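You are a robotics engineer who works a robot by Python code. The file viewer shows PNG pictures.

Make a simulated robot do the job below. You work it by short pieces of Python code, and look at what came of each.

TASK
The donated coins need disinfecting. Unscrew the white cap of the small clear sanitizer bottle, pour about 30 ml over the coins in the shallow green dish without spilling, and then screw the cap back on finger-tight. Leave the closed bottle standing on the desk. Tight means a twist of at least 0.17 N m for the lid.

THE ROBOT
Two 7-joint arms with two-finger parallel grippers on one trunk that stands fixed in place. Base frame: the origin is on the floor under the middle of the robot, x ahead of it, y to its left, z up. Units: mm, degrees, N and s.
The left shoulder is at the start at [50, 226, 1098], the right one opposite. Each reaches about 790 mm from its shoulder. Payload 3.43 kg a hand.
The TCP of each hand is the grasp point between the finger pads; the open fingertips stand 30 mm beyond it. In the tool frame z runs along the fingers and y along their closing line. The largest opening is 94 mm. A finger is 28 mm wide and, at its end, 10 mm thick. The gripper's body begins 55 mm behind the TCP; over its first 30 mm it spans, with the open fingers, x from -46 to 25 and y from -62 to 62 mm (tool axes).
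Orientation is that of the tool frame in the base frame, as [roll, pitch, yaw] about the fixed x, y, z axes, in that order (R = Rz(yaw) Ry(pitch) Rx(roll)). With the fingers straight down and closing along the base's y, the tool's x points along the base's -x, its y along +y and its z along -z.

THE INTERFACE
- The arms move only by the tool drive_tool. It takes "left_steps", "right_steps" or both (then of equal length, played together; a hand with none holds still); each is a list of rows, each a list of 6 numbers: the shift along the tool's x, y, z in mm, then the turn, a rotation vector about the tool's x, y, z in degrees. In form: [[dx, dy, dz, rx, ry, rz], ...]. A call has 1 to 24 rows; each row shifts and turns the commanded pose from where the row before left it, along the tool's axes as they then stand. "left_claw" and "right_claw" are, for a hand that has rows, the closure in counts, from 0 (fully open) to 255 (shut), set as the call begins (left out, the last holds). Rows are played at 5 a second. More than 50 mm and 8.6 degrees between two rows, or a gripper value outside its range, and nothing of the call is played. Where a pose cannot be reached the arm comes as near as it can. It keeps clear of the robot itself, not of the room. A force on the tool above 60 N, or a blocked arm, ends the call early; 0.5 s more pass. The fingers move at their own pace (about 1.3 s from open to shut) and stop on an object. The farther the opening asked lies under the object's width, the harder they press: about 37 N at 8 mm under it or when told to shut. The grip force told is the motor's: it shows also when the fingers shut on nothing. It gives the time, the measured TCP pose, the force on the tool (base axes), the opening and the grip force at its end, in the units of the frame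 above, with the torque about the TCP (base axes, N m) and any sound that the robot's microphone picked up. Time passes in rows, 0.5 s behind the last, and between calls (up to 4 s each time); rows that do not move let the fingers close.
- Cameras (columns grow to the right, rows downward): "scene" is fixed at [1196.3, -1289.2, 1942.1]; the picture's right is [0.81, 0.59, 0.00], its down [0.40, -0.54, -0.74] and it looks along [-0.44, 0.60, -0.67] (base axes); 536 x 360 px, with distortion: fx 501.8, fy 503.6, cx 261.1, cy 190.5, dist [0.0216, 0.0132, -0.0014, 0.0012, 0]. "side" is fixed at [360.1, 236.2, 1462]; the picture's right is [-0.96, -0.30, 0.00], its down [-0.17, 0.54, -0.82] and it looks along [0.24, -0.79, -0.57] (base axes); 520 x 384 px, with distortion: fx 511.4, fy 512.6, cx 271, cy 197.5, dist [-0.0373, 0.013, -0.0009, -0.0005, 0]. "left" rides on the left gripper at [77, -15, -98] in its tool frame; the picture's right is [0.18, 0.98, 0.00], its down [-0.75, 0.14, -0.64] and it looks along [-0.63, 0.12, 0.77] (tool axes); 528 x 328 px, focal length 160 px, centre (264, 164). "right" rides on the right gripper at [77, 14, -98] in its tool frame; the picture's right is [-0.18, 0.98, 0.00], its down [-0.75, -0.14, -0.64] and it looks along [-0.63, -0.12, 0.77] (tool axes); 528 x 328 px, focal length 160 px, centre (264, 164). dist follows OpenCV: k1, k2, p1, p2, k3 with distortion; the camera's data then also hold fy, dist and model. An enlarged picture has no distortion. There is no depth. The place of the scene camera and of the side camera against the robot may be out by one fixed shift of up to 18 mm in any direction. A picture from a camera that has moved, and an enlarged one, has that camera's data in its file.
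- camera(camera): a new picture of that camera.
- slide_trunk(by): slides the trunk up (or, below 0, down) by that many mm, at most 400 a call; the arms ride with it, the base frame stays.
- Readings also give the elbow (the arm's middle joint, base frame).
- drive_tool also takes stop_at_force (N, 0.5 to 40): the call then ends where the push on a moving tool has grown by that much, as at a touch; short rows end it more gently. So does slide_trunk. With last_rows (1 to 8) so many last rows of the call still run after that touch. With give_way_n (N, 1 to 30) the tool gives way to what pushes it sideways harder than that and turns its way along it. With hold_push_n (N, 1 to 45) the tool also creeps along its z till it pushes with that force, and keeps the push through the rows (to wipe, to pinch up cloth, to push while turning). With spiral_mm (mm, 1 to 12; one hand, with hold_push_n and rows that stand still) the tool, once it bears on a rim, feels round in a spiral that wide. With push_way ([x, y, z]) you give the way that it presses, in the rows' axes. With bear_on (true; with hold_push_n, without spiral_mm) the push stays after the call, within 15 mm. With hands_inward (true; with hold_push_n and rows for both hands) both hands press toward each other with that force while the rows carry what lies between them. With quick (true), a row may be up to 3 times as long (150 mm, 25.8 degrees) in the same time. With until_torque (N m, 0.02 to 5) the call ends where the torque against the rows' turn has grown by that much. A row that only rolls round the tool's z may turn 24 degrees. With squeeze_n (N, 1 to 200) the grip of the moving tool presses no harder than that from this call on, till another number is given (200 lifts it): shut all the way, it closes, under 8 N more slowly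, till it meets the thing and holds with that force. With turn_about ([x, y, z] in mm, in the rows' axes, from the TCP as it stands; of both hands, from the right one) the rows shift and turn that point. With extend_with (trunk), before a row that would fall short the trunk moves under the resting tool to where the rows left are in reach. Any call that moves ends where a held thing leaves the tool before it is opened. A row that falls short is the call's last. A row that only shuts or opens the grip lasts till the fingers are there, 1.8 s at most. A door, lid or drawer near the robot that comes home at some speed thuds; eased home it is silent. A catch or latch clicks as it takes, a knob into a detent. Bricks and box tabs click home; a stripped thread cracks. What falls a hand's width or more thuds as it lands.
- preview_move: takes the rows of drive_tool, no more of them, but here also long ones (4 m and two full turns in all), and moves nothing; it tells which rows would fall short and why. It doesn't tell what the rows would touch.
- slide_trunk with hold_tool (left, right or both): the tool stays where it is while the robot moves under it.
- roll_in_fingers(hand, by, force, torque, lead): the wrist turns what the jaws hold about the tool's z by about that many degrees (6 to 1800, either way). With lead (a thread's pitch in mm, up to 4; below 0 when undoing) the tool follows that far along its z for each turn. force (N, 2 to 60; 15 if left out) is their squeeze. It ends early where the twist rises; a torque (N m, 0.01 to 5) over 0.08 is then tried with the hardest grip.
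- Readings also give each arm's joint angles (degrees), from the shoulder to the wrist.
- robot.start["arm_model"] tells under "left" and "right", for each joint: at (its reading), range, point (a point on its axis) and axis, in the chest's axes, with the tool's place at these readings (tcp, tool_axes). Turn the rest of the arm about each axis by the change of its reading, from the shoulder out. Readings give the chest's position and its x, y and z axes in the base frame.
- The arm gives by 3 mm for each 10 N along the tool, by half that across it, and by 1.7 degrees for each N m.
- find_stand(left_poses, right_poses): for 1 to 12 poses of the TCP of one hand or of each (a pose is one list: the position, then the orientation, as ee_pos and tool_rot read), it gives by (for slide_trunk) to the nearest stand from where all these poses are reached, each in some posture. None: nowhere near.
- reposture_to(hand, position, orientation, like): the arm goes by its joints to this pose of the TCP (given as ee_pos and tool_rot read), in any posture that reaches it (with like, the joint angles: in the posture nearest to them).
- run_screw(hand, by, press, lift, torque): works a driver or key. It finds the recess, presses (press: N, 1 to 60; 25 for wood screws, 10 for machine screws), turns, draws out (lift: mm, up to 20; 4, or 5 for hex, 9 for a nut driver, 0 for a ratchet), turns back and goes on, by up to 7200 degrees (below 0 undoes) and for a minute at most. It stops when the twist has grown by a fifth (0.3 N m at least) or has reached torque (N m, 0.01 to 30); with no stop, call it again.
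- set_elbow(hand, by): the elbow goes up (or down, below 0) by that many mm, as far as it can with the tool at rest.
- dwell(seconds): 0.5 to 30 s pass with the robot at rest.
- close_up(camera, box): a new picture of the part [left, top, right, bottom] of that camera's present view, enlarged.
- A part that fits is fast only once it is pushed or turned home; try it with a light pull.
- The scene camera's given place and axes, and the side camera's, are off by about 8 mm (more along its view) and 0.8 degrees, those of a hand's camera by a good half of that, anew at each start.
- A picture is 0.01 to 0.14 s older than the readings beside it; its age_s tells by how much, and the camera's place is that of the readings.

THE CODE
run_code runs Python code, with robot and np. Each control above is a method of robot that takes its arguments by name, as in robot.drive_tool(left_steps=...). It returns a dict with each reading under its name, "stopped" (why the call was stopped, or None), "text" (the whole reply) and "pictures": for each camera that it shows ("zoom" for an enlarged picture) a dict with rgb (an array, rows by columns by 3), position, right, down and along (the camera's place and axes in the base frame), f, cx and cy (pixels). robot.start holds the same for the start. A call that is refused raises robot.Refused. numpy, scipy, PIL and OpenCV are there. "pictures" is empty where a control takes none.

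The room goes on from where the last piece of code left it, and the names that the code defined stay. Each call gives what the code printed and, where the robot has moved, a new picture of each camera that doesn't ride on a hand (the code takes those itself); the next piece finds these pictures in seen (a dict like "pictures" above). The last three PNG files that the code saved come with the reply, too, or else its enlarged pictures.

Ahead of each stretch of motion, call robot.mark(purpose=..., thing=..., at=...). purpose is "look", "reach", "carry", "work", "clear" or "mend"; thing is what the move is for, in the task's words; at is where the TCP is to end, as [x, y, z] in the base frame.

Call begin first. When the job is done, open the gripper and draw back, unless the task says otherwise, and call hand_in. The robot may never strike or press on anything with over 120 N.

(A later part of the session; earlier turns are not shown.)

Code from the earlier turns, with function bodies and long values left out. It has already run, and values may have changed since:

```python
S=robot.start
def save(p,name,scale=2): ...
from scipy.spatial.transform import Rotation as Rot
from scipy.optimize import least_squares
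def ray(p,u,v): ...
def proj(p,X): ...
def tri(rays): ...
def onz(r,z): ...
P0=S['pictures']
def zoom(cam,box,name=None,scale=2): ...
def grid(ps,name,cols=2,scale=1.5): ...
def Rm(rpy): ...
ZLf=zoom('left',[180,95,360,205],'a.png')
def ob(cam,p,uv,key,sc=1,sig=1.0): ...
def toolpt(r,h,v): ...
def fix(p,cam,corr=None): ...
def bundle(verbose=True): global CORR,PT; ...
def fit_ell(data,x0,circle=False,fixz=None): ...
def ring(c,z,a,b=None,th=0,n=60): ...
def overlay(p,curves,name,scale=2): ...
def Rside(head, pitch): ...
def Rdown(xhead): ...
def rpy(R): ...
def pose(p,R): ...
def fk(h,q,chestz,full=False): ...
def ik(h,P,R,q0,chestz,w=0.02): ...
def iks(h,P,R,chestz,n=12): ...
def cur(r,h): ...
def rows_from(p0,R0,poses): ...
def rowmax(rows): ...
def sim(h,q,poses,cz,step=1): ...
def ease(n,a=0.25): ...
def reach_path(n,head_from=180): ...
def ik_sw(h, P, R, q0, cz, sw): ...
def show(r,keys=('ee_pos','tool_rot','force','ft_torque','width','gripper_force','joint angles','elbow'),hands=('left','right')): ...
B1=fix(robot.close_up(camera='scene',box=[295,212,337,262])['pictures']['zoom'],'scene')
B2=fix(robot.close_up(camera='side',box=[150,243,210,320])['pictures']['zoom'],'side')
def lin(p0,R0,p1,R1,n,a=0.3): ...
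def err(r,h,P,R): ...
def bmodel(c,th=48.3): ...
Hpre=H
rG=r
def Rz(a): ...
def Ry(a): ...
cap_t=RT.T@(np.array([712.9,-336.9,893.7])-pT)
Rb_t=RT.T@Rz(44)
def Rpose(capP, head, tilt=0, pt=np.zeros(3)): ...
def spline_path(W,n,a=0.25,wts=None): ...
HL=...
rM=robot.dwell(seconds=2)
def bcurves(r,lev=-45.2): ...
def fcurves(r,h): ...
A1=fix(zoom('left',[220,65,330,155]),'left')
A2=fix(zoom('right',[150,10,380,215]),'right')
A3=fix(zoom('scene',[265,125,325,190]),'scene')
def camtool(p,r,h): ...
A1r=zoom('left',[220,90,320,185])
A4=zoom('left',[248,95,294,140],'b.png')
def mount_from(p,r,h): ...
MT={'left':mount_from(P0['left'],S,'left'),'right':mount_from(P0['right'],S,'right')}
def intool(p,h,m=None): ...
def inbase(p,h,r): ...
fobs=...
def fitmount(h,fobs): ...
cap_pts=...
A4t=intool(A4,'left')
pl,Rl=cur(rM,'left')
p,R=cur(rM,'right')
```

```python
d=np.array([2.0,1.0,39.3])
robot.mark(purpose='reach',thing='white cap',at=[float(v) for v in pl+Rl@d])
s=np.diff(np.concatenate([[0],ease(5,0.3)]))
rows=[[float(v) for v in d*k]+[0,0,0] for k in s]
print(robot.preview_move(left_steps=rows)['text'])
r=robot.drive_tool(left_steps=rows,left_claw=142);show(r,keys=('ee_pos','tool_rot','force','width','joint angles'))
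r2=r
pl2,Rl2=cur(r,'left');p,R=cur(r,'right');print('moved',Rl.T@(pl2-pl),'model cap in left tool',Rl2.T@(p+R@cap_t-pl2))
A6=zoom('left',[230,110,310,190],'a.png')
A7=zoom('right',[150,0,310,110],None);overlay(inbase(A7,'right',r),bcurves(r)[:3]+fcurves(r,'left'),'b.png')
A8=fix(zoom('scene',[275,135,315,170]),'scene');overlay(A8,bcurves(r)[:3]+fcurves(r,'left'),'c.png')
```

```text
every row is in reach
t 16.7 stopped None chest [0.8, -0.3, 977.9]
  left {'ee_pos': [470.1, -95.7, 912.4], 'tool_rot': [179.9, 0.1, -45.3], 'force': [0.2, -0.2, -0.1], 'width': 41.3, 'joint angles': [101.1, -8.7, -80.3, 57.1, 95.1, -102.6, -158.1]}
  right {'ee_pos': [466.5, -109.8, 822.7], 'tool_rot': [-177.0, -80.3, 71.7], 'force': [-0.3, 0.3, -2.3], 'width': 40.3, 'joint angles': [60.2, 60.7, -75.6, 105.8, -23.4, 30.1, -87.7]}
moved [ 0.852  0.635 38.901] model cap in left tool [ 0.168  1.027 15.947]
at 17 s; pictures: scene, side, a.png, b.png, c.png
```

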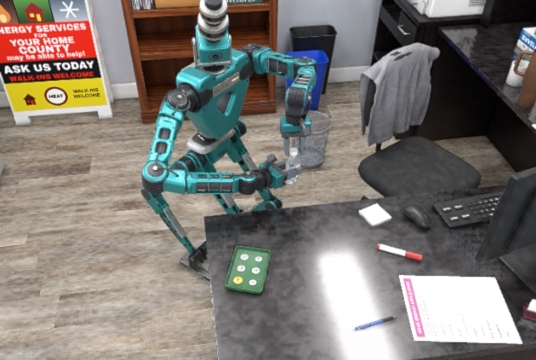

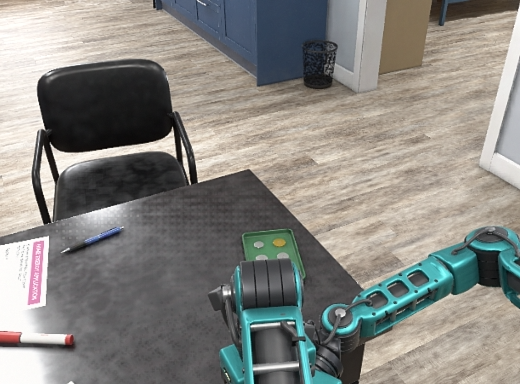

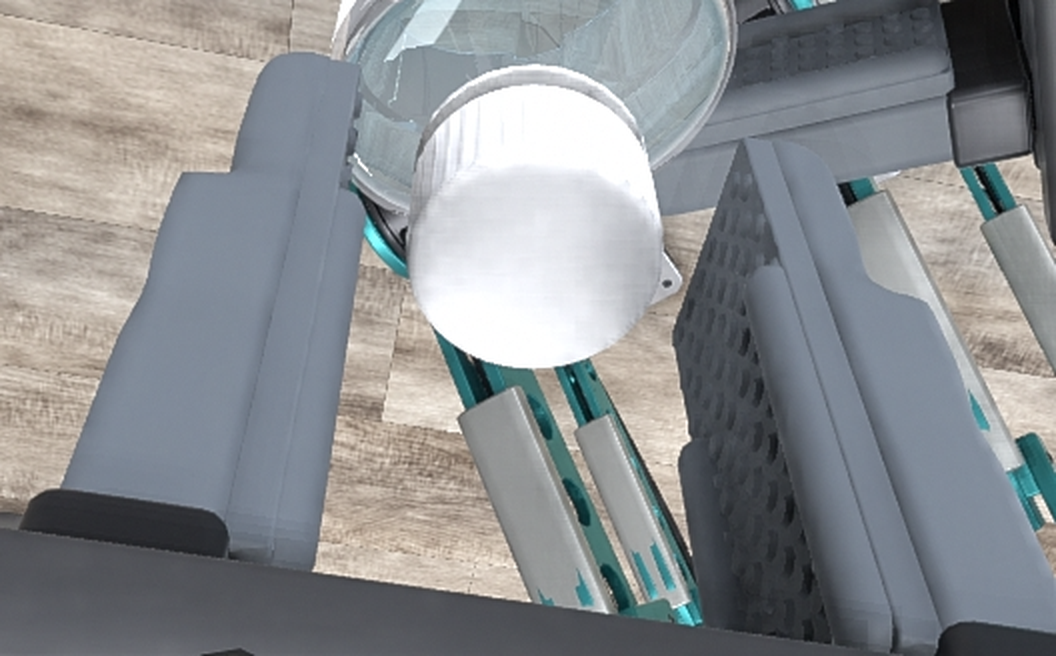

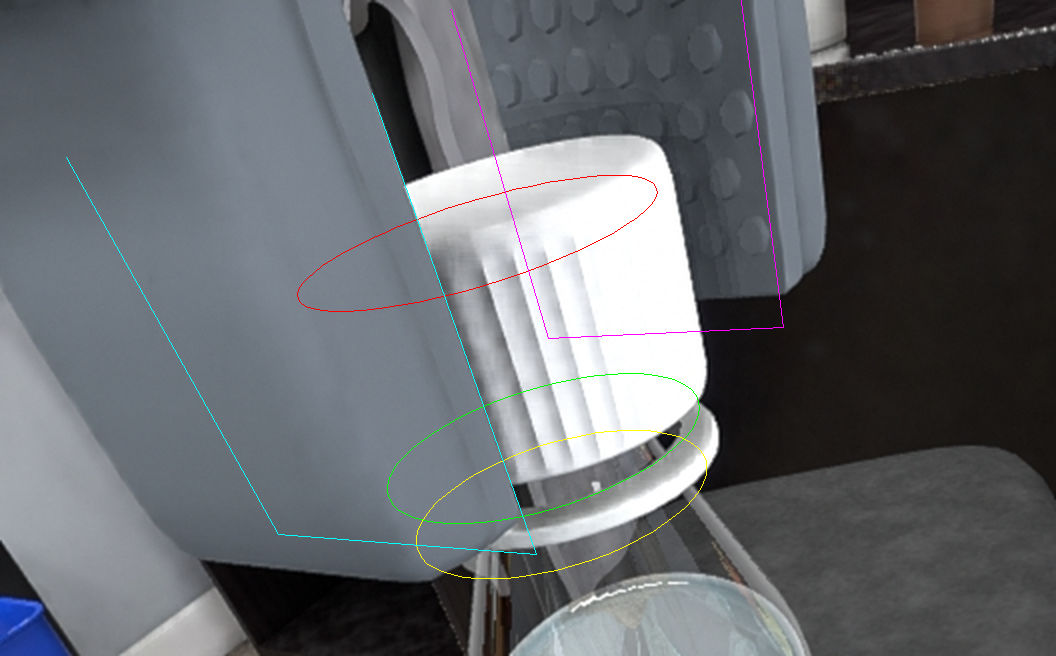

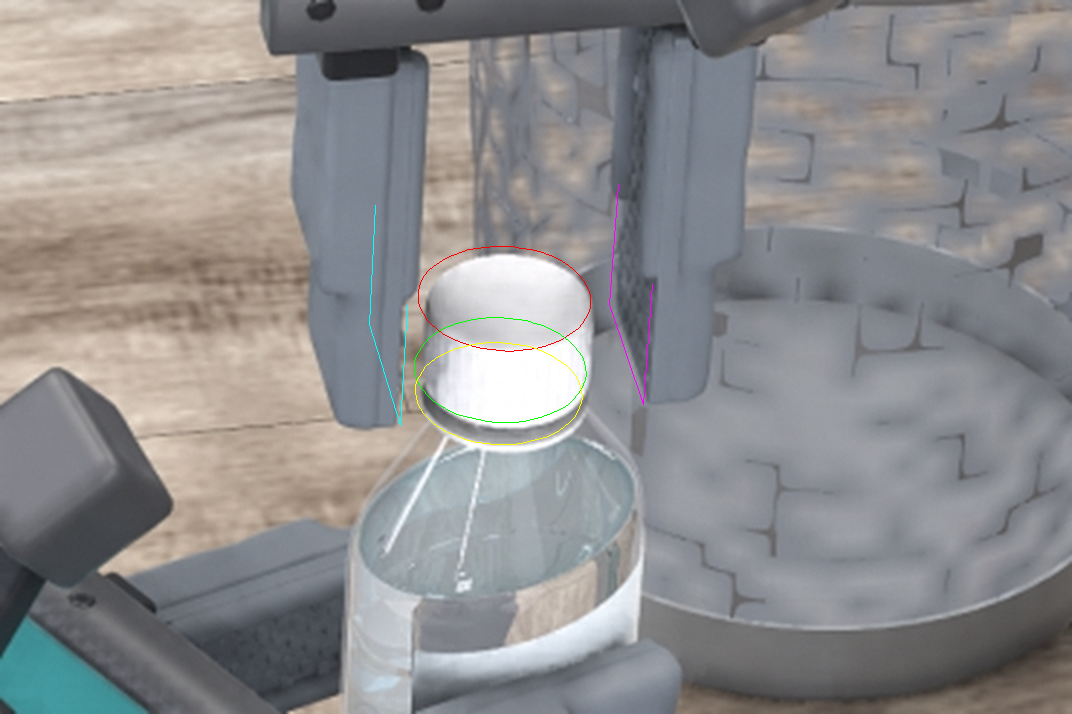

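```python
pts=[(409,255),(418,300),(450,342),(490,361),(530,368),(580,360),(630,328),(657,285),(663,245),(650,205),(610,175),(540,164),(470,175),(428,205)]
A6t=intool(A6,'left')
for z in (15,16,17): print(fit_ell([(A6t,pts)],[0,0,z,14.5,14.5,0],True,z))
print(proj(A6t,[[13.85,-21.5,30],[13.85,21.5,30],[-13.85,21.5,30]])*2)
# cap's lower edge and collar, near side
low=[(420,160),(440,122),(480,95),(535,84),(590,97),(630,130),(648,165)]
for z in (29,30,31,32): print('low',fit_ell([(A6t,low)],[0,0,z,14.5,14.5,0],True,z))
# right camera: solve its place from the left fingertips, then the cap relative to them
A7b=inbase(A7,'right',r2)
def shifted(p,t): q=dict(p);q['position']=p['position']+t;return q
tl=lambda v: toolpt(r2,'left',v)
print(proj(A7b,[tl([13.85,-21.5,30]),tl([-13.85,-21.5,30]),tl([13.85,21.5,30]),tl([13.85,21.5,5])])*2)
```

```text
(array([   1.624,    0.11 ,   15.   ,   13.246,   14.5  , -247.777]), np.float64(0.351846979714256))
(array([  1.013,   0.269,  16.   ,  13.357,  14.5  , 320.171]), np.float64(0.3547995256551693))
(array([ 0.402,  0.428, 17.   , 13.468, 14.5  , 59.905]), np.float64(0.35775207159607897))
[[361.122  64.432]
 [744.597 136.524]
 [673.749 336.749]]
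low (array([   2.598,   -0.302,   29.   ,   13.453,   14.5  , -266.465]), np.float64(0.0937968310774207))
low (array([ 2.059, -0.162, 30.   , 13.554, 14.5  , 41.642]), np.float64(0.09450118431367331))
low (array([   1.52 ,   -0.023,   31.   ,   13.655,   14.5  , -134.784]), np.float64(0.09520553754992298))
low (array([ 0.981,  0.116, 32.   , 13.756, 14.5  , -0.647]), np.float64(0.09590989078617299))
[[786.001 323.681]
 [553.669 334.825]
 [528.514 560.918]
 [359.526  98.916]]
at 17 s; pictures: none, as the robot has not moved
```

```python
robot.mark(purpose='reach',thing='white cap',at=[float(v) for v in pl2+Rl2@[1,0.2,0]])
r=robot.drive_tool(left_steps=[[1.0,0.2,0,0,0,0]]+[[0]*6]*4,left_claw=255);show(r,keys=('ee_pos','tool_rot','mean force','ft_torque','width','gripper_force'))
r3=r;print(r['text'].split('\n')[-8:])
A9=zoom('left',[230,110,310,190],'a.png')
A10=zoom('right',[150,0,310,110],'b.png')
```

```text
t 17.7 stopped None chest [0.8, -0.3, 977.9]
  left {'ee_pos': [471.2, -98.2, 912.8], 'tool_rot': [179.9, 0.1, -45.3], 'mean force': [-0.04, -0.22, 0.18], 'ft_torque': [0.0, 0.02, -0.03], 'width': 26.3, 'gripper_force': 36.7}
  right {'ee_pos': [466.5, -109.8, 822.6], 'tool_rot': [-177.0, -80.3, 71.6], 'mean force': [-0.03, 0.44, -3.26], 'ft_torque': [-0.03, 0.0, 0.0], 'width': 40.3, 'gripper_force': 37.2}
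['right_width: 40.3', 'right_gripper_force: 37.2', 'right_joint angles: [60.2, 60.7, -75.6, 105.8, -23.5, 30.1, -87.7]', 'right_elbow: [194.9, -480.1, 899.1]', "left joints allow a turn about the tool's z of: [10.0, -330.0]", 'trunk travel left (down, up): [-1.0, 266.0]', 'chest position: [0.8, -0.3, 977.9]', 'chest axes: [[1.0, 0.0, -0.0003], [0.0, 1.0, 0.0001], [0.0003, -0.0001, 1.0]]']
at 18 s; pictures: scene, side, a.png, b.png
```

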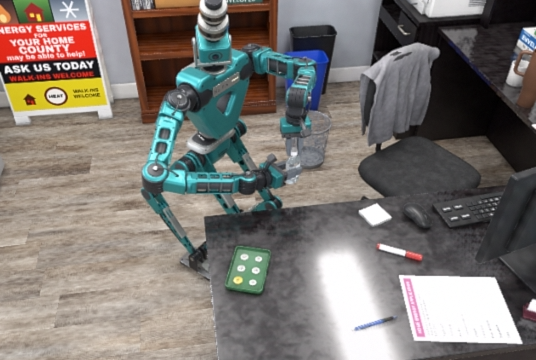

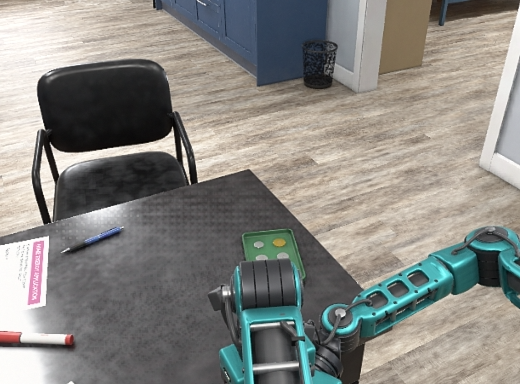

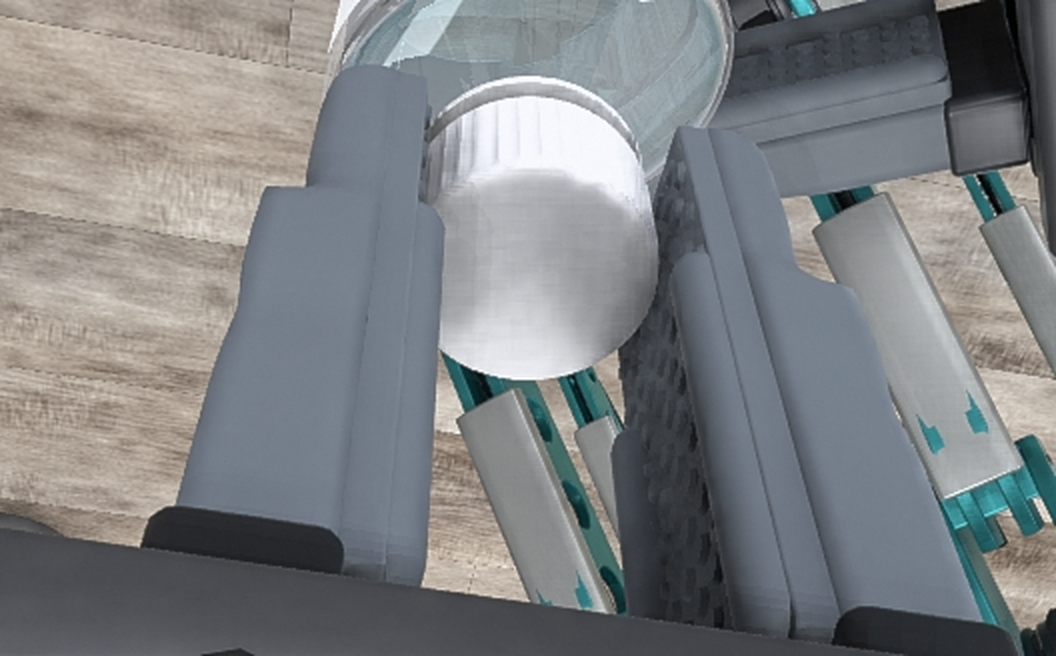

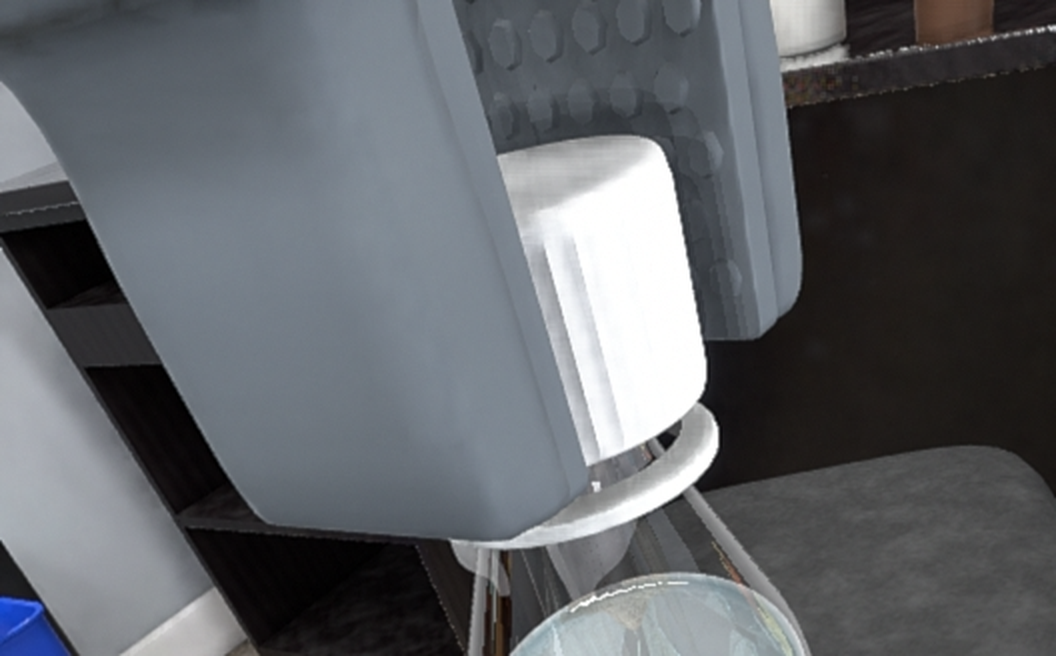

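```python
PITCH=3.0
def screw_rows(angs): return [[0,0,float(a)*PITCH/360,0,0,float(a)] for a in angs]
robot.mark(purpose='work',thing='white cap',at=[471.,-97.,915.5])
angs=[-4,-8,-12,-16,-18,-18,-14]
try:
    r=robot.drive_tool(left_steps=screw_rows(angs),until_torque=0.9)
    show(r,keys=('ee_pos','tool_rot','force','ft_torque','width','joint angles'));print([l for l in r['text'].split('\n') if not l.startswith(('left_','right_','chest','trunk'))])
    r4=r;turned=sum(angs)
    zoom('left',[230,110,310,190],'a.png');zoom('right',[150,0,310,110],'b.png')
except robot.Refused as e: print(e)
```

```text
t 19.8 stopped None chest [0.5, -0.5, 973.8]
  left {'ee_pos': [471.0, -97.8, 913.0], 'tool_rot': [-179.8, 0.0, 44.5], 'force': [-1.6, 2.2, 0.9], 'ft_torque': [0.18, 0.11, -0.05], 'width': 26.3, 'joint angles': [103.4, -9.2, -83.5, 55.6, 98.8, -101.2, -69.2]}
  right {'ee_pos': [467.2, -111.3, 821.8], 'tool_rot': [-176.5, -80.3, 71.3], 'force': [2.1, -0.7, -3.2], 'ft_torque': [-0.07, 0.09, 0.0], 'width': 40.3, 'joint angles': [62.5, 61.1, -78.0, 105.9, -21.5, 29.8, -88.7]}
['clock: 19.8', "left joints allow a turn about the tool's z of: [100.0, -240.0]"]
at 20 s; pictures: scene, side, a.png, b.png
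```

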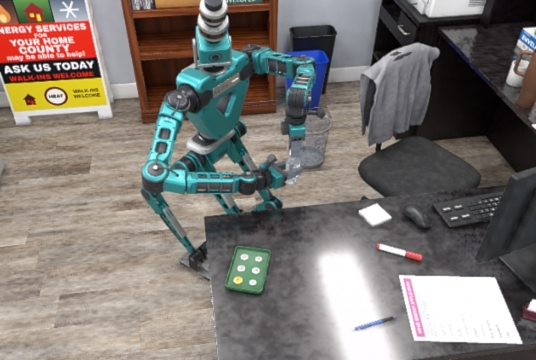

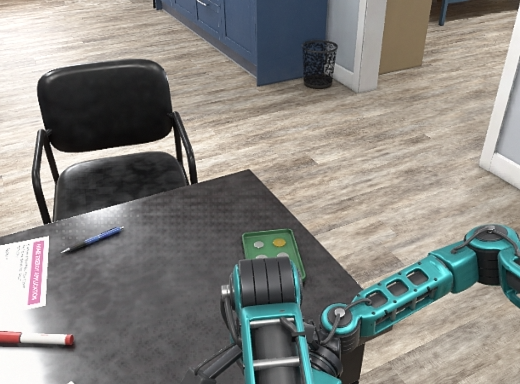

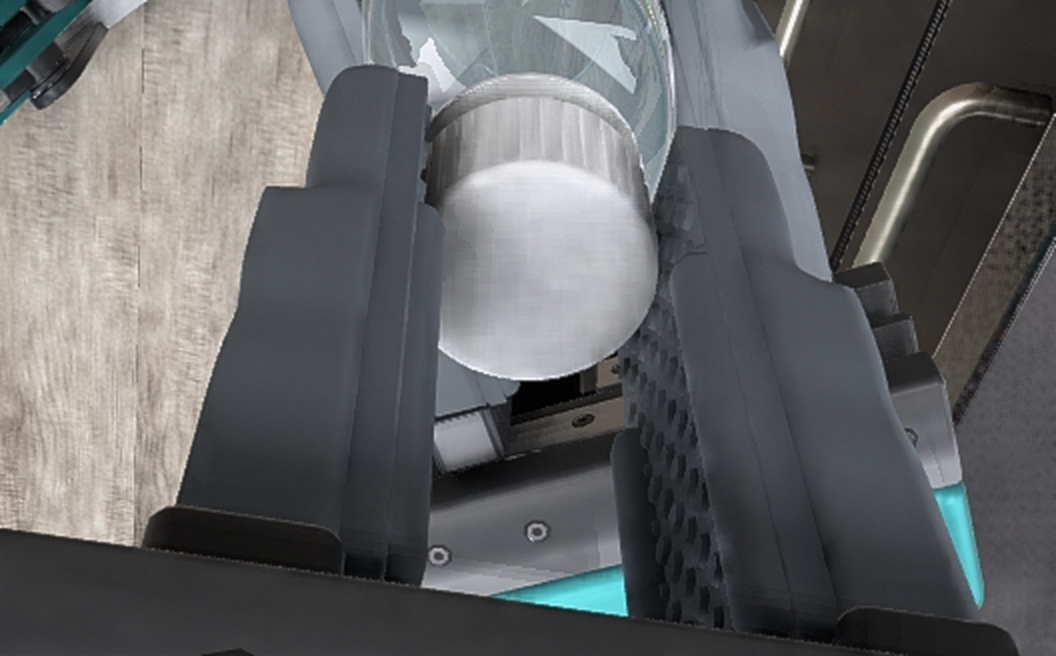

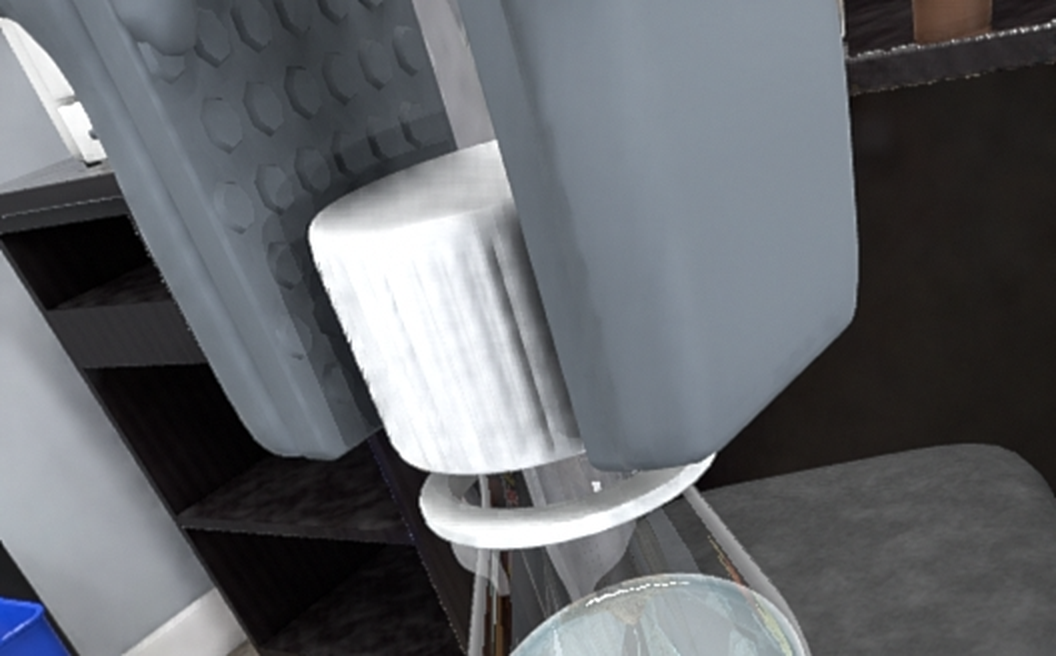

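```python
def screw_rows2(angs,pitch,ecc=(0,0),extra=(0,0,0)):
    # turn about the point ecc (tool x,y); extra = whole shift in the start's tool axes, spread over the rows
    p=np.zeros(3);R=np.eye(3);e=np.array([*ecc,0.]);poses=[];a=0;tot=sum(angs)
    for da in angs:
        a+=da;Q=Rz(a);c=e+np.array([0,0,a*pitch/360])+np.array(extra)*a/tot
        poses.append((c-Q@e,Q))
    return rows_from(p,R,poses)
angs=[-10,-16]+[-20]*9+[-16,-9,-4]
print(sum(angs))
Rl4=cur(r4,'left')[1]
rows=screw_rows2(angs,3.8,(-0.5,0),Rl4.T@[-0.6,0.6,0.5])
try:
    r=robot.drive_tool(left_steps=rows+[[0]*6]*3,until_torque=0.6)
    show(r,keys=('ee_pos','tool_rot','force','mean force','ft_torque','width','joint angles'));print([l for l in r['text'].split('\n') if not l.startswith(('left_','right_','chest','trunk'))])
    r5=r;turned+=sum(angs)
    zoom('left',[230,110,310,190],'a.png');zoom('right',[150,0,310,110],'b.png')
except robot.Refused as e: print(e)
```

```text
-235
t 23.5 stopped None chest [0.5, -0.4, 974.0]
  left {'ee_pos': [470.0, -97.5, 915.6], 'tool_rot': [-179.9, -0.1, -80.6], 'force': [-0.4, 0.9, -0.2], 'mean force': [-0.26, 1.24, -0.01], 'ft_torque': [0.03, 0.02, 0.0], 'width': 26.3, 'joint angles': [112.0, -9.0, -97.8, 56.0, 114.1, -93.1, 163.5]}
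  right {'ee_pos': [466.9, -111.0, 822.0], 'tool_rot': [-177.9, -80.1, 72.7], 'force': [1.6, -1.5, -4.0], 'mean force': [0.05, -1.01, -2.87], 'ft_torque': [0.08, 0.03, -0.02], 'width': 40.3, 'joint angles': [62.6, 61.1, -78.1, 106.1, -21.8, 29.6, -88.6]}
['clock: 23.5', "left joints allow a turn about the tool's z of: [330.0, -10.0]"]
at 24 s; pictures: scene, side, a.png, b.png
```

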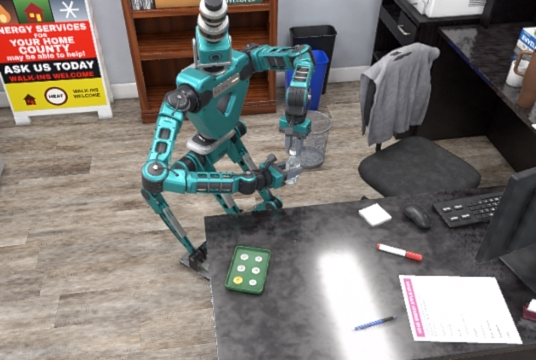

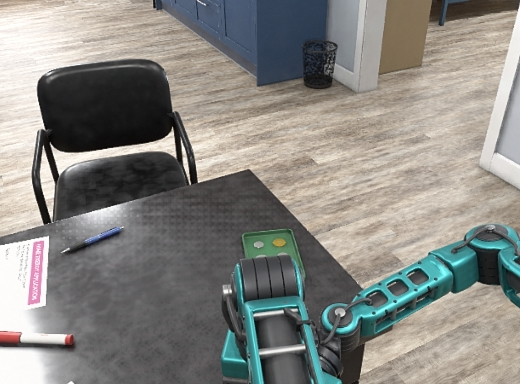

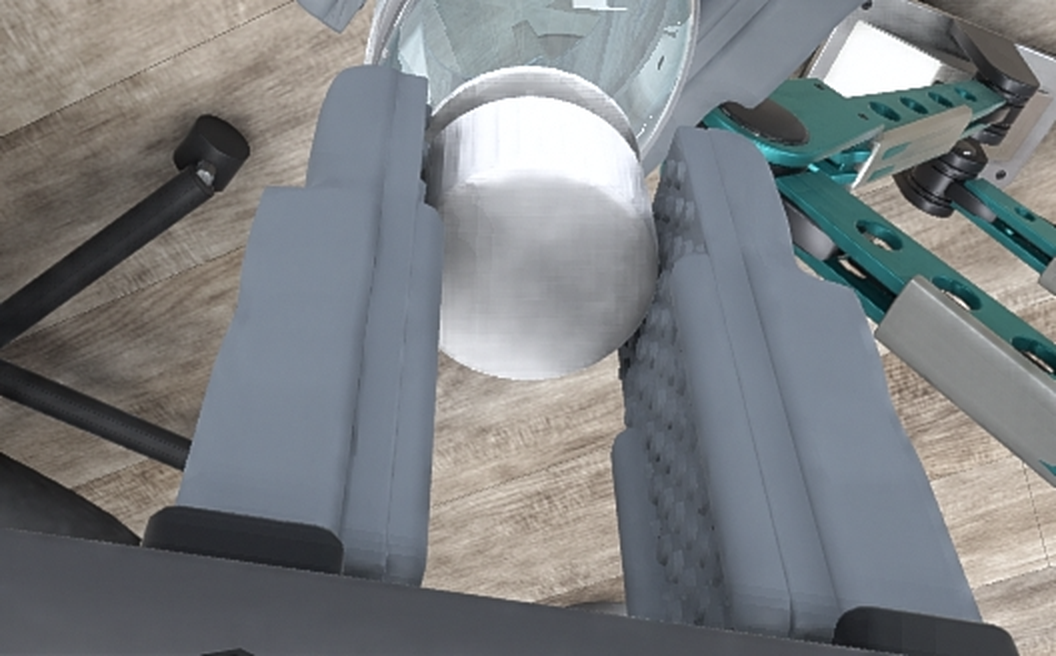

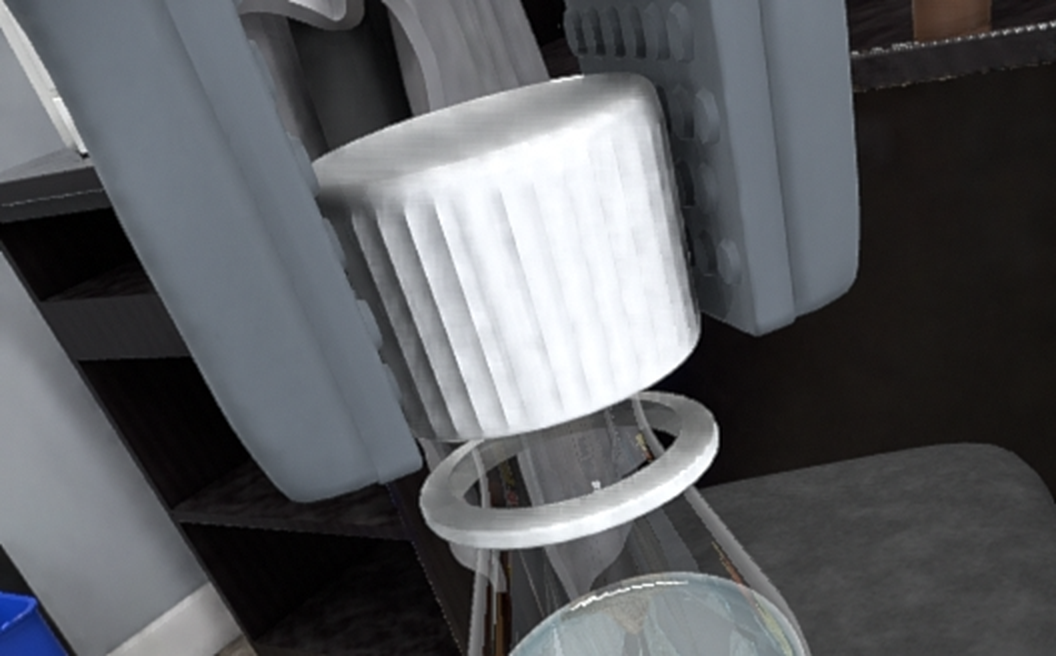

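```python
robot.mark(purpose='work',thing='white cap',at=[470.,-97.,950.])
lift=[1,1,1,1,1.5,2.5,4,5,5,5,5,3]
r=robot.drive_tool(left_steps=[[0,0,-v,0,0,0] for v in lift],stop_at_force=3.5)
show(r,keys=('ee_pos','tool_rot','force','ft_torque','width'));print([l for l in r['text'].split('\n') if not l.startswith(('left_','right_','chest','trunk'))])
r6=r
N1=zoom('left',[220,85,320,190],'a.png');N2=zoom('right',[150,0,310,110],'b.png')
```

```text
t 26.3 stopped None chest [0.5, -0.4, 974.0]
  left {'ee_pos': [471.9, -98.8, 951.4], 'tool_rot': [-179.9, -0.2, -80.6], 'force': [-0.2, 0.6, -0.3], 'ft_torque': [-0.01, 0.02, -0.01], 'width': 26.3}
  right {'ee_pos': [466.4, -110.3, 821.8], 'tool_rot': [-178.8, -80.0, 73.5], 'force': [0.0, 0.8, -3.5], 'ft_torque': [-0.03, 0.02, 0.01], 'width': 40.3}
['clock: 26.3', "left joints allow a turn about the tool's z of: [330.0, -10.0]"]
at 26 s; pictures: scene, side, a.png, b.png
```

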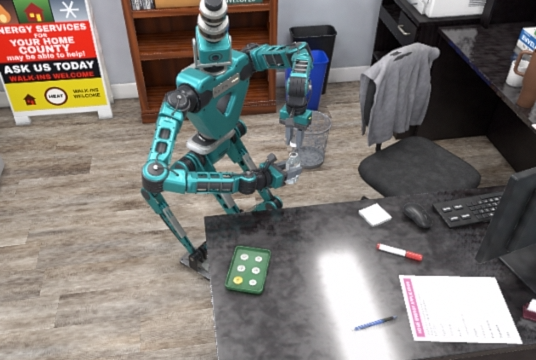

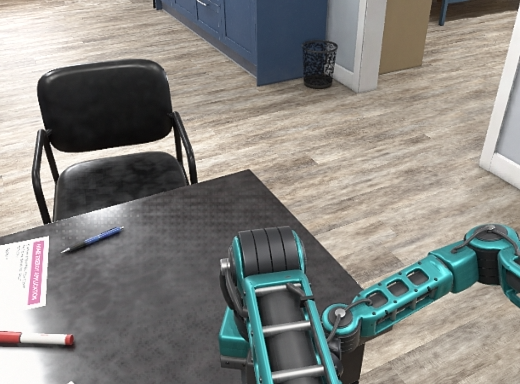

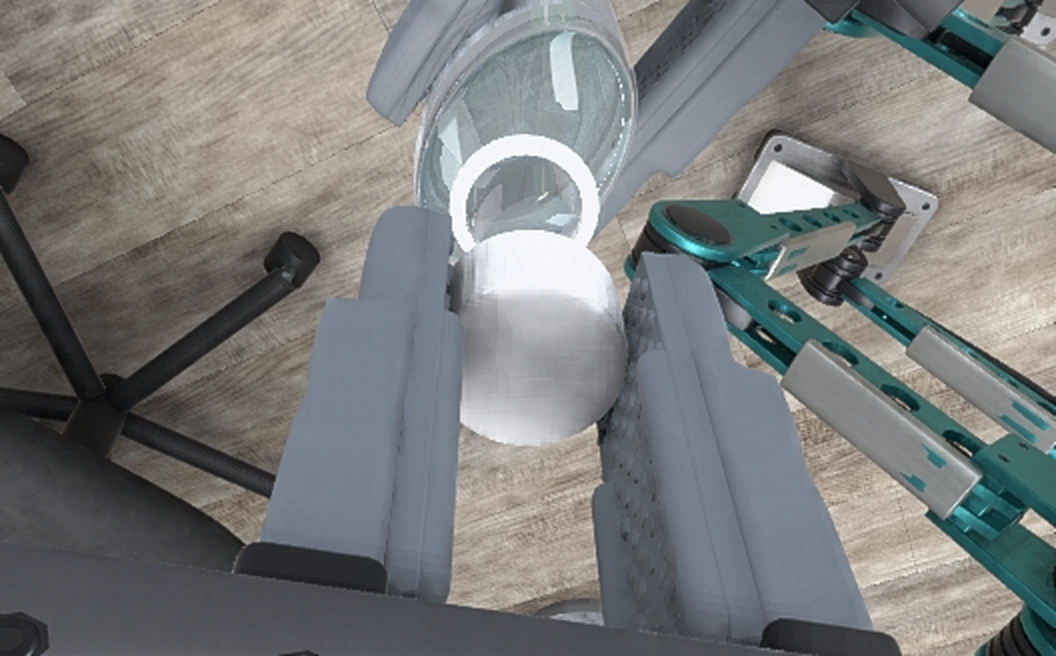

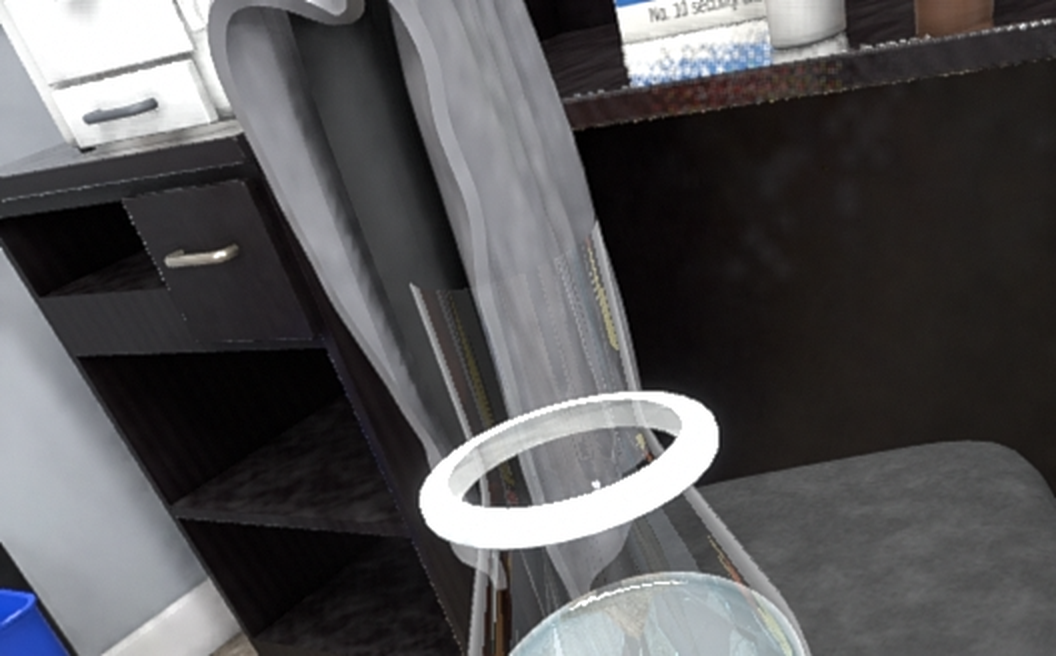

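```python
rW=robot.dwell(seconds=5);show(rW,keys=('ee_pos','tool_rot','mean force'));W0=rW['right_mean force'][2]
N3=zoom('right',[185,25,305,165],'a.png',2.2)
N4=zoom('scene',[275,140,313,178],'b.png',2)
N5=zoom('left',[245,90,295,140],'c.png',2)
```

```text
t 31.3 stopped None chest [0.5, -0.4, 974.0]
  left {'ee_pos': [471.9, -98.9, 951.2], 'tool_rot': [-179.9, -0.2, -80.6], 'mean force': [-0.06, -0.13, -0.07]}
  right {'ee_pos': [466.4, -110.3, 821.8], 'tool_rot': [-178.8, -80.0, 73.5], 'mean force': [0.08, -0.09, -3.18]}
at 31 s; pictures: scene, side, a.png, b.png, c.png
```

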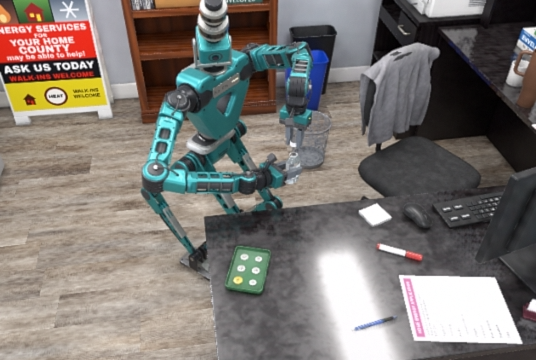

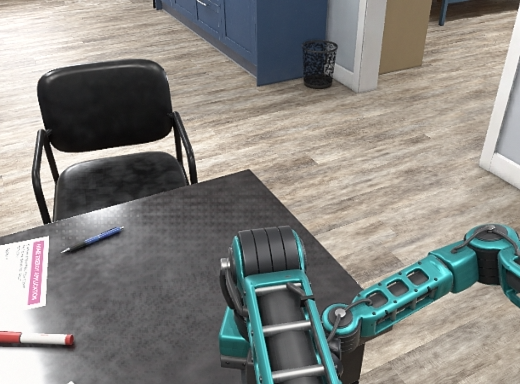

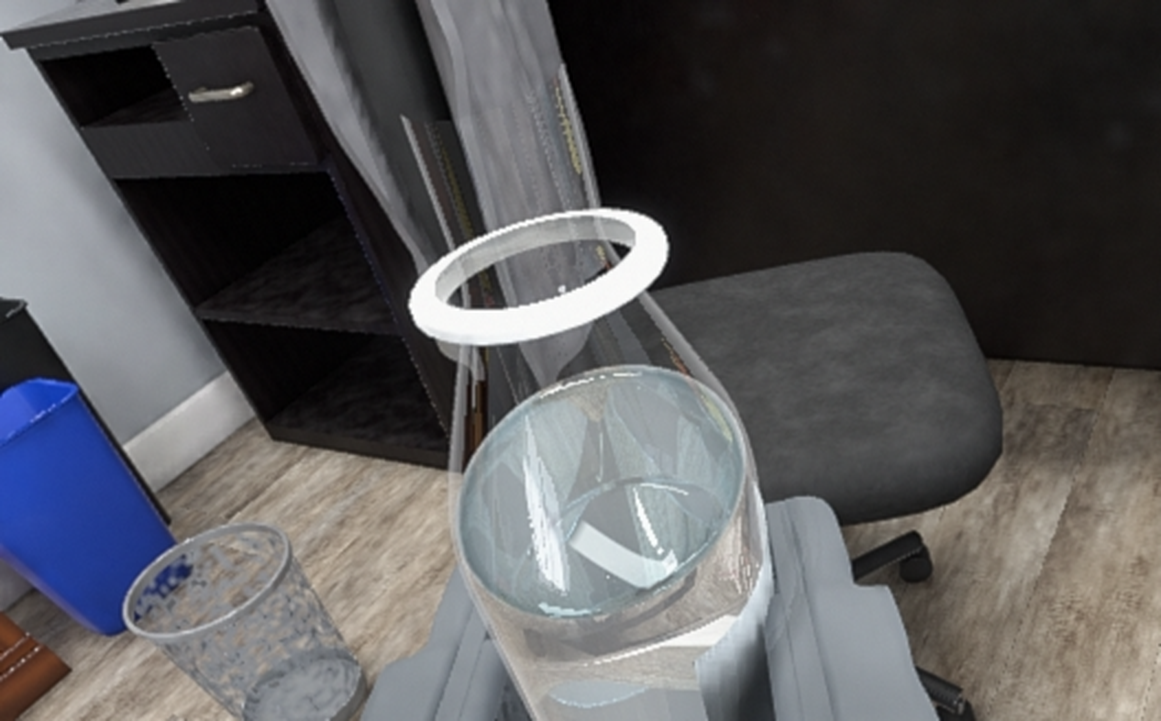

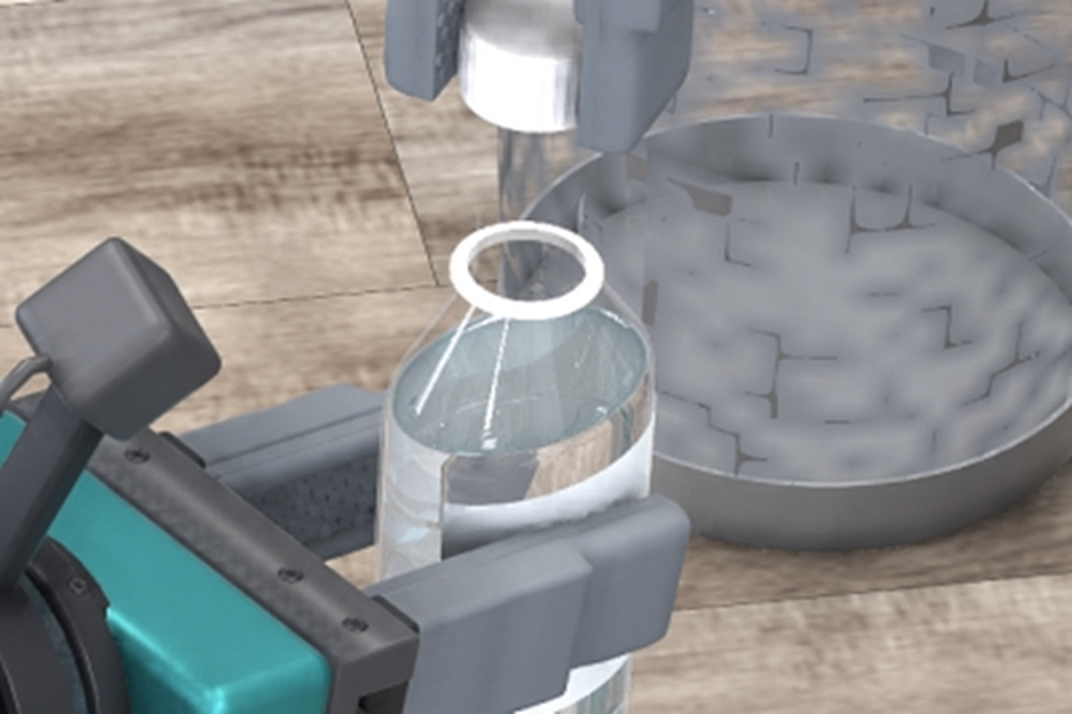

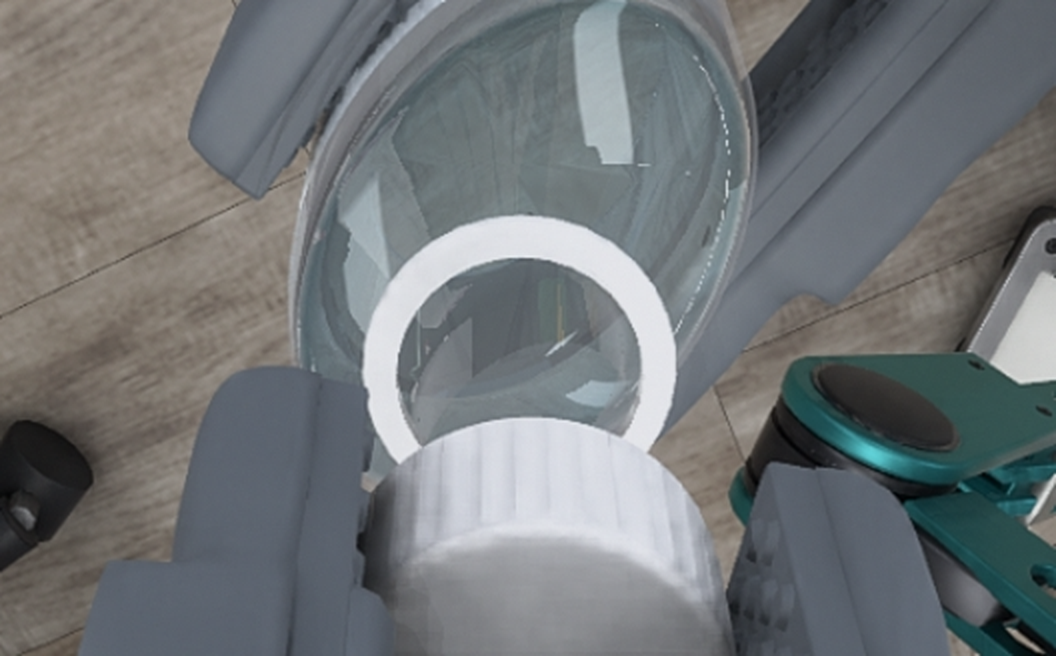

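```python
MT['right']=mount_from(fix(A2,'right',{'right':np.zeros(6)}) if False else zoom('right',[150,10,380,215]),rW,'right')
# mount that matched the fingers and the bottle at the meeting point
Pm,Rm_=cur(rM,'right');MT['right']=(Rm_.T@(A2['position']-Pm),Rm_.T@np.stack([A2['right'],A2['down'],A2['along']],1))
print(MT['right'][0])
K=0.692
prof=[(-134,28.3),(-48,28.3),(-44,27.6),(-40,25.3),(-19,11),(-4,11)]
def lathe(prof,o,Rb,th,cam):
    cs=[o+ring([0,0],z,r_,r_*K,th)@Rb.T for z,r_ in prof]
    return cs
def bframe(r):
    p,R=cur(r,'right');return p+R@cap_t,R@Rb_t
o,Rb=bframe(rW)
overlay(inbase(N3,'right',rW),lathe(prof,o,Rb,4,None)+[o+ring([0,0],-45.2,27.24,18.77,4)@Rb.T],'a.png',2.2)
overlay(B2,lathe(prof,np.array([713.3,-337.4,893.7]),np.eye(3),48.3,None),'b.png',2)
overlay(B1,lathe(prof,np.array([713.3,-337.4,893.7]),np.eye(3),48.3,None),'c.png',2)
```

```text
[ 73.179  17.26  -94.057]
at 31 s; pictures: a.png, b.png, c.png
```

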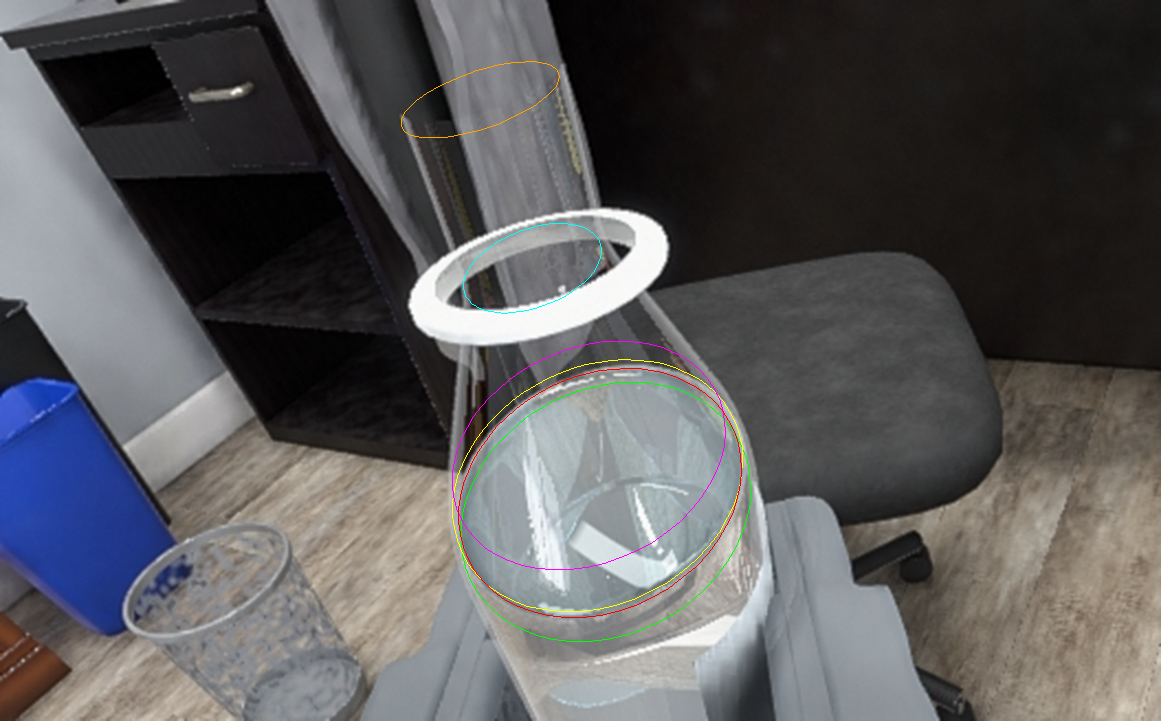

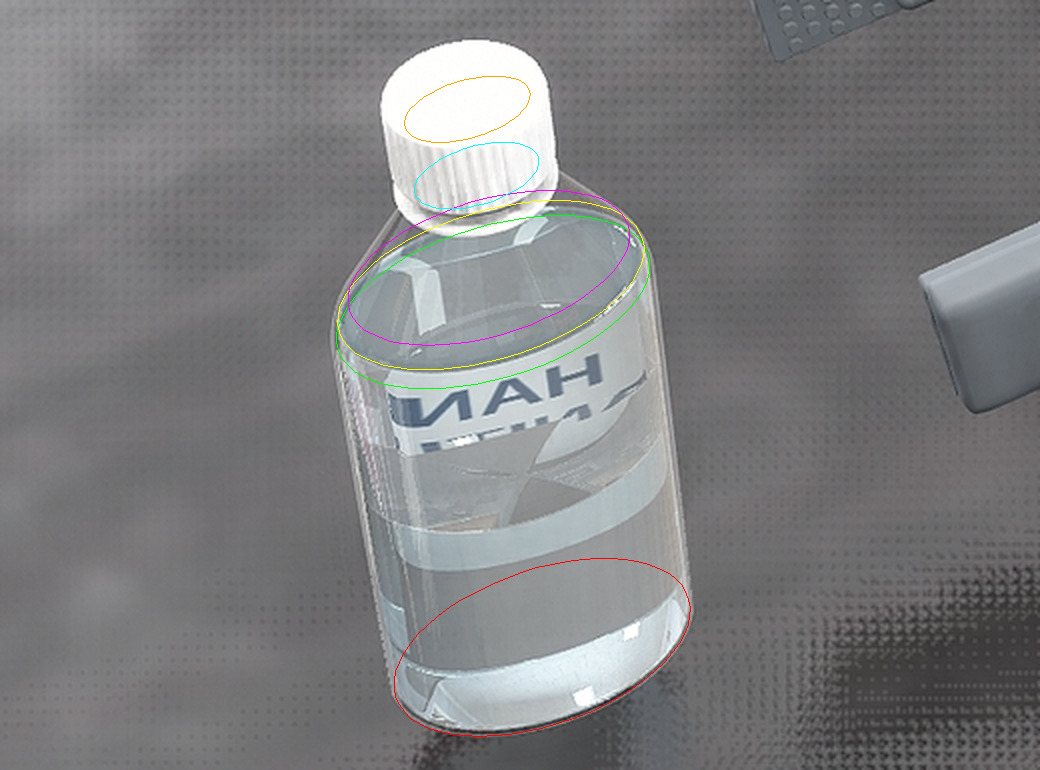

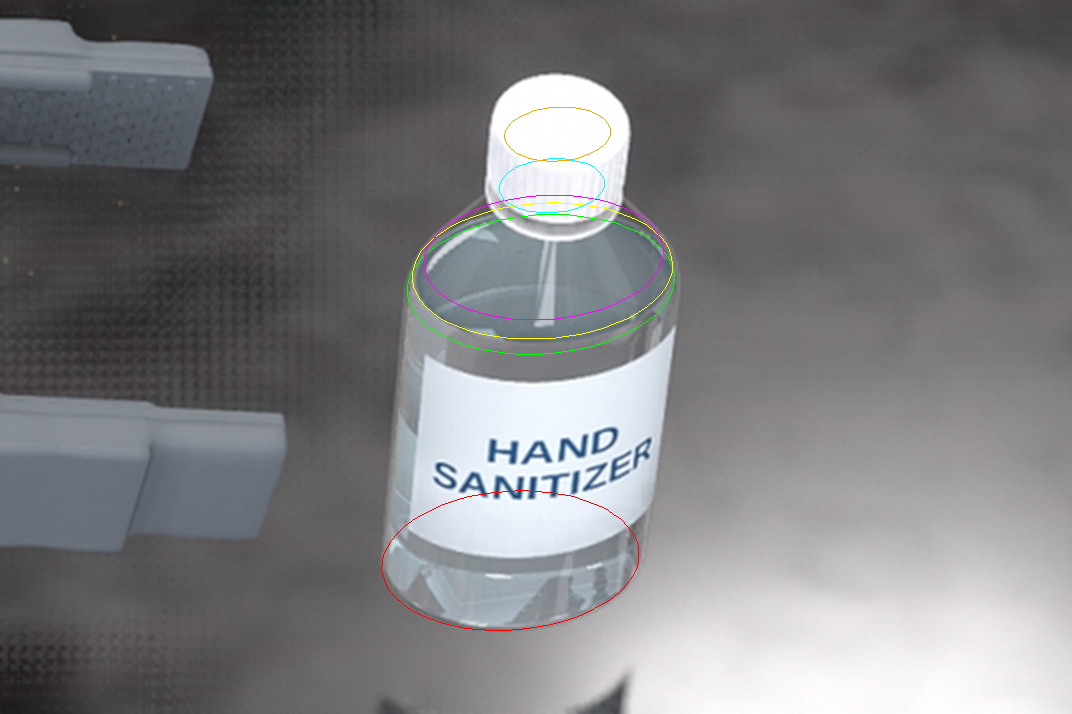

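```python
inner=np.array([(-132,28.4),(-52,28.4),(-47,27.8),(-45.2,27.24),(-42,26),(-38,23.9),(-19,10.2),(-3.3,10.2)])
zz=np.arange(-132,-3.3,0.1)+0.05;rr=np.interp(zz,*inner.T)
def vol_level(z): return (np.pi*rr**2*K)[zz<z].sum()*0.1/1000
V0=vol_level(-45.2);print('V0',V0,'cap',vol_level(0))
def retained(tilt,sx=1.0,head=0):
    t=np.radians(tilt);a=rr*sx;lipx=10.2*sx
    # height = z cos t - x sin t ; liquid where height < lip height
    h0=-3.3*np.cos(t)-lipx*np.sin(t)+head
    x0=np.clip((zz*np.cos(t)-h0)/np.sin(t)/a,-1,1)
    frac=(np.arccos(x0)-x0*np.sqrt(1-x0**2))/np.pi
    return (np.pi*rr**2*K*frac).sum()*0.1/1000
for t in range(60,84,2): print(t,[round(V0-retained(t,sx),1) for sx in (1,np.sqrt(K),K)],round(V0-retained(t,1,1.5),1))
for v in (20,25,30,35,40): print(v,[round(z,1) for z in zz[::5] if abs(V0-vol_level(z)-v)<0.45])
```

```text
V0 151.82281847202333 cap 178.3745966288068
60 [np.float64(-13.9), np.float64(-18.7), np.float64(-22.2)] -16.2
62 [np.float64(-11.2), np.float64(-16.7), np.float64(-20.8)] -13.8
64 [np.float64(-8.0), np.float64(-14.3), np.float64(-19.1)] -11.0
66 [np.float64(-4.3), np.float64(-11.4), np.float64(-16.9)] -7.6
68 [np.float64(0.1), np.float64(-7.9), np.float64(-14.2)] -3.6
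70 [np.float64(5.5), np.float64(-3.6), np.float64(-10.8)] 1.3
72 [np.float64(12.2), np.float64(1.8), np.float64(-6.5)] 7.4
74 [np.float64(20.5), np.float64(8.6), np.float64(-1.1)] 15.0
76 [np.float64(30.2), np.float64(17.5), np.float64(6.1)] 24.3
78 [np.float64(40.6), np.float64(28.5), np.float64(15.8)] 34.5
80 [np.float64(51.3), np.float64(40.8), np.float64(28.7)] 45.1
82 [np.float64(62.3), np.float64(53.6), np.float64(43.4)] 56.0
20 [np.float64(-57.0)]
25 [np.float64(-59.5)]
30 [np.float64(-62.5)]
35 [np.float64(-65.5)]
40 [np.float64(-68.0)]
at 31 s; pictures: none, as the robot has not moved
```

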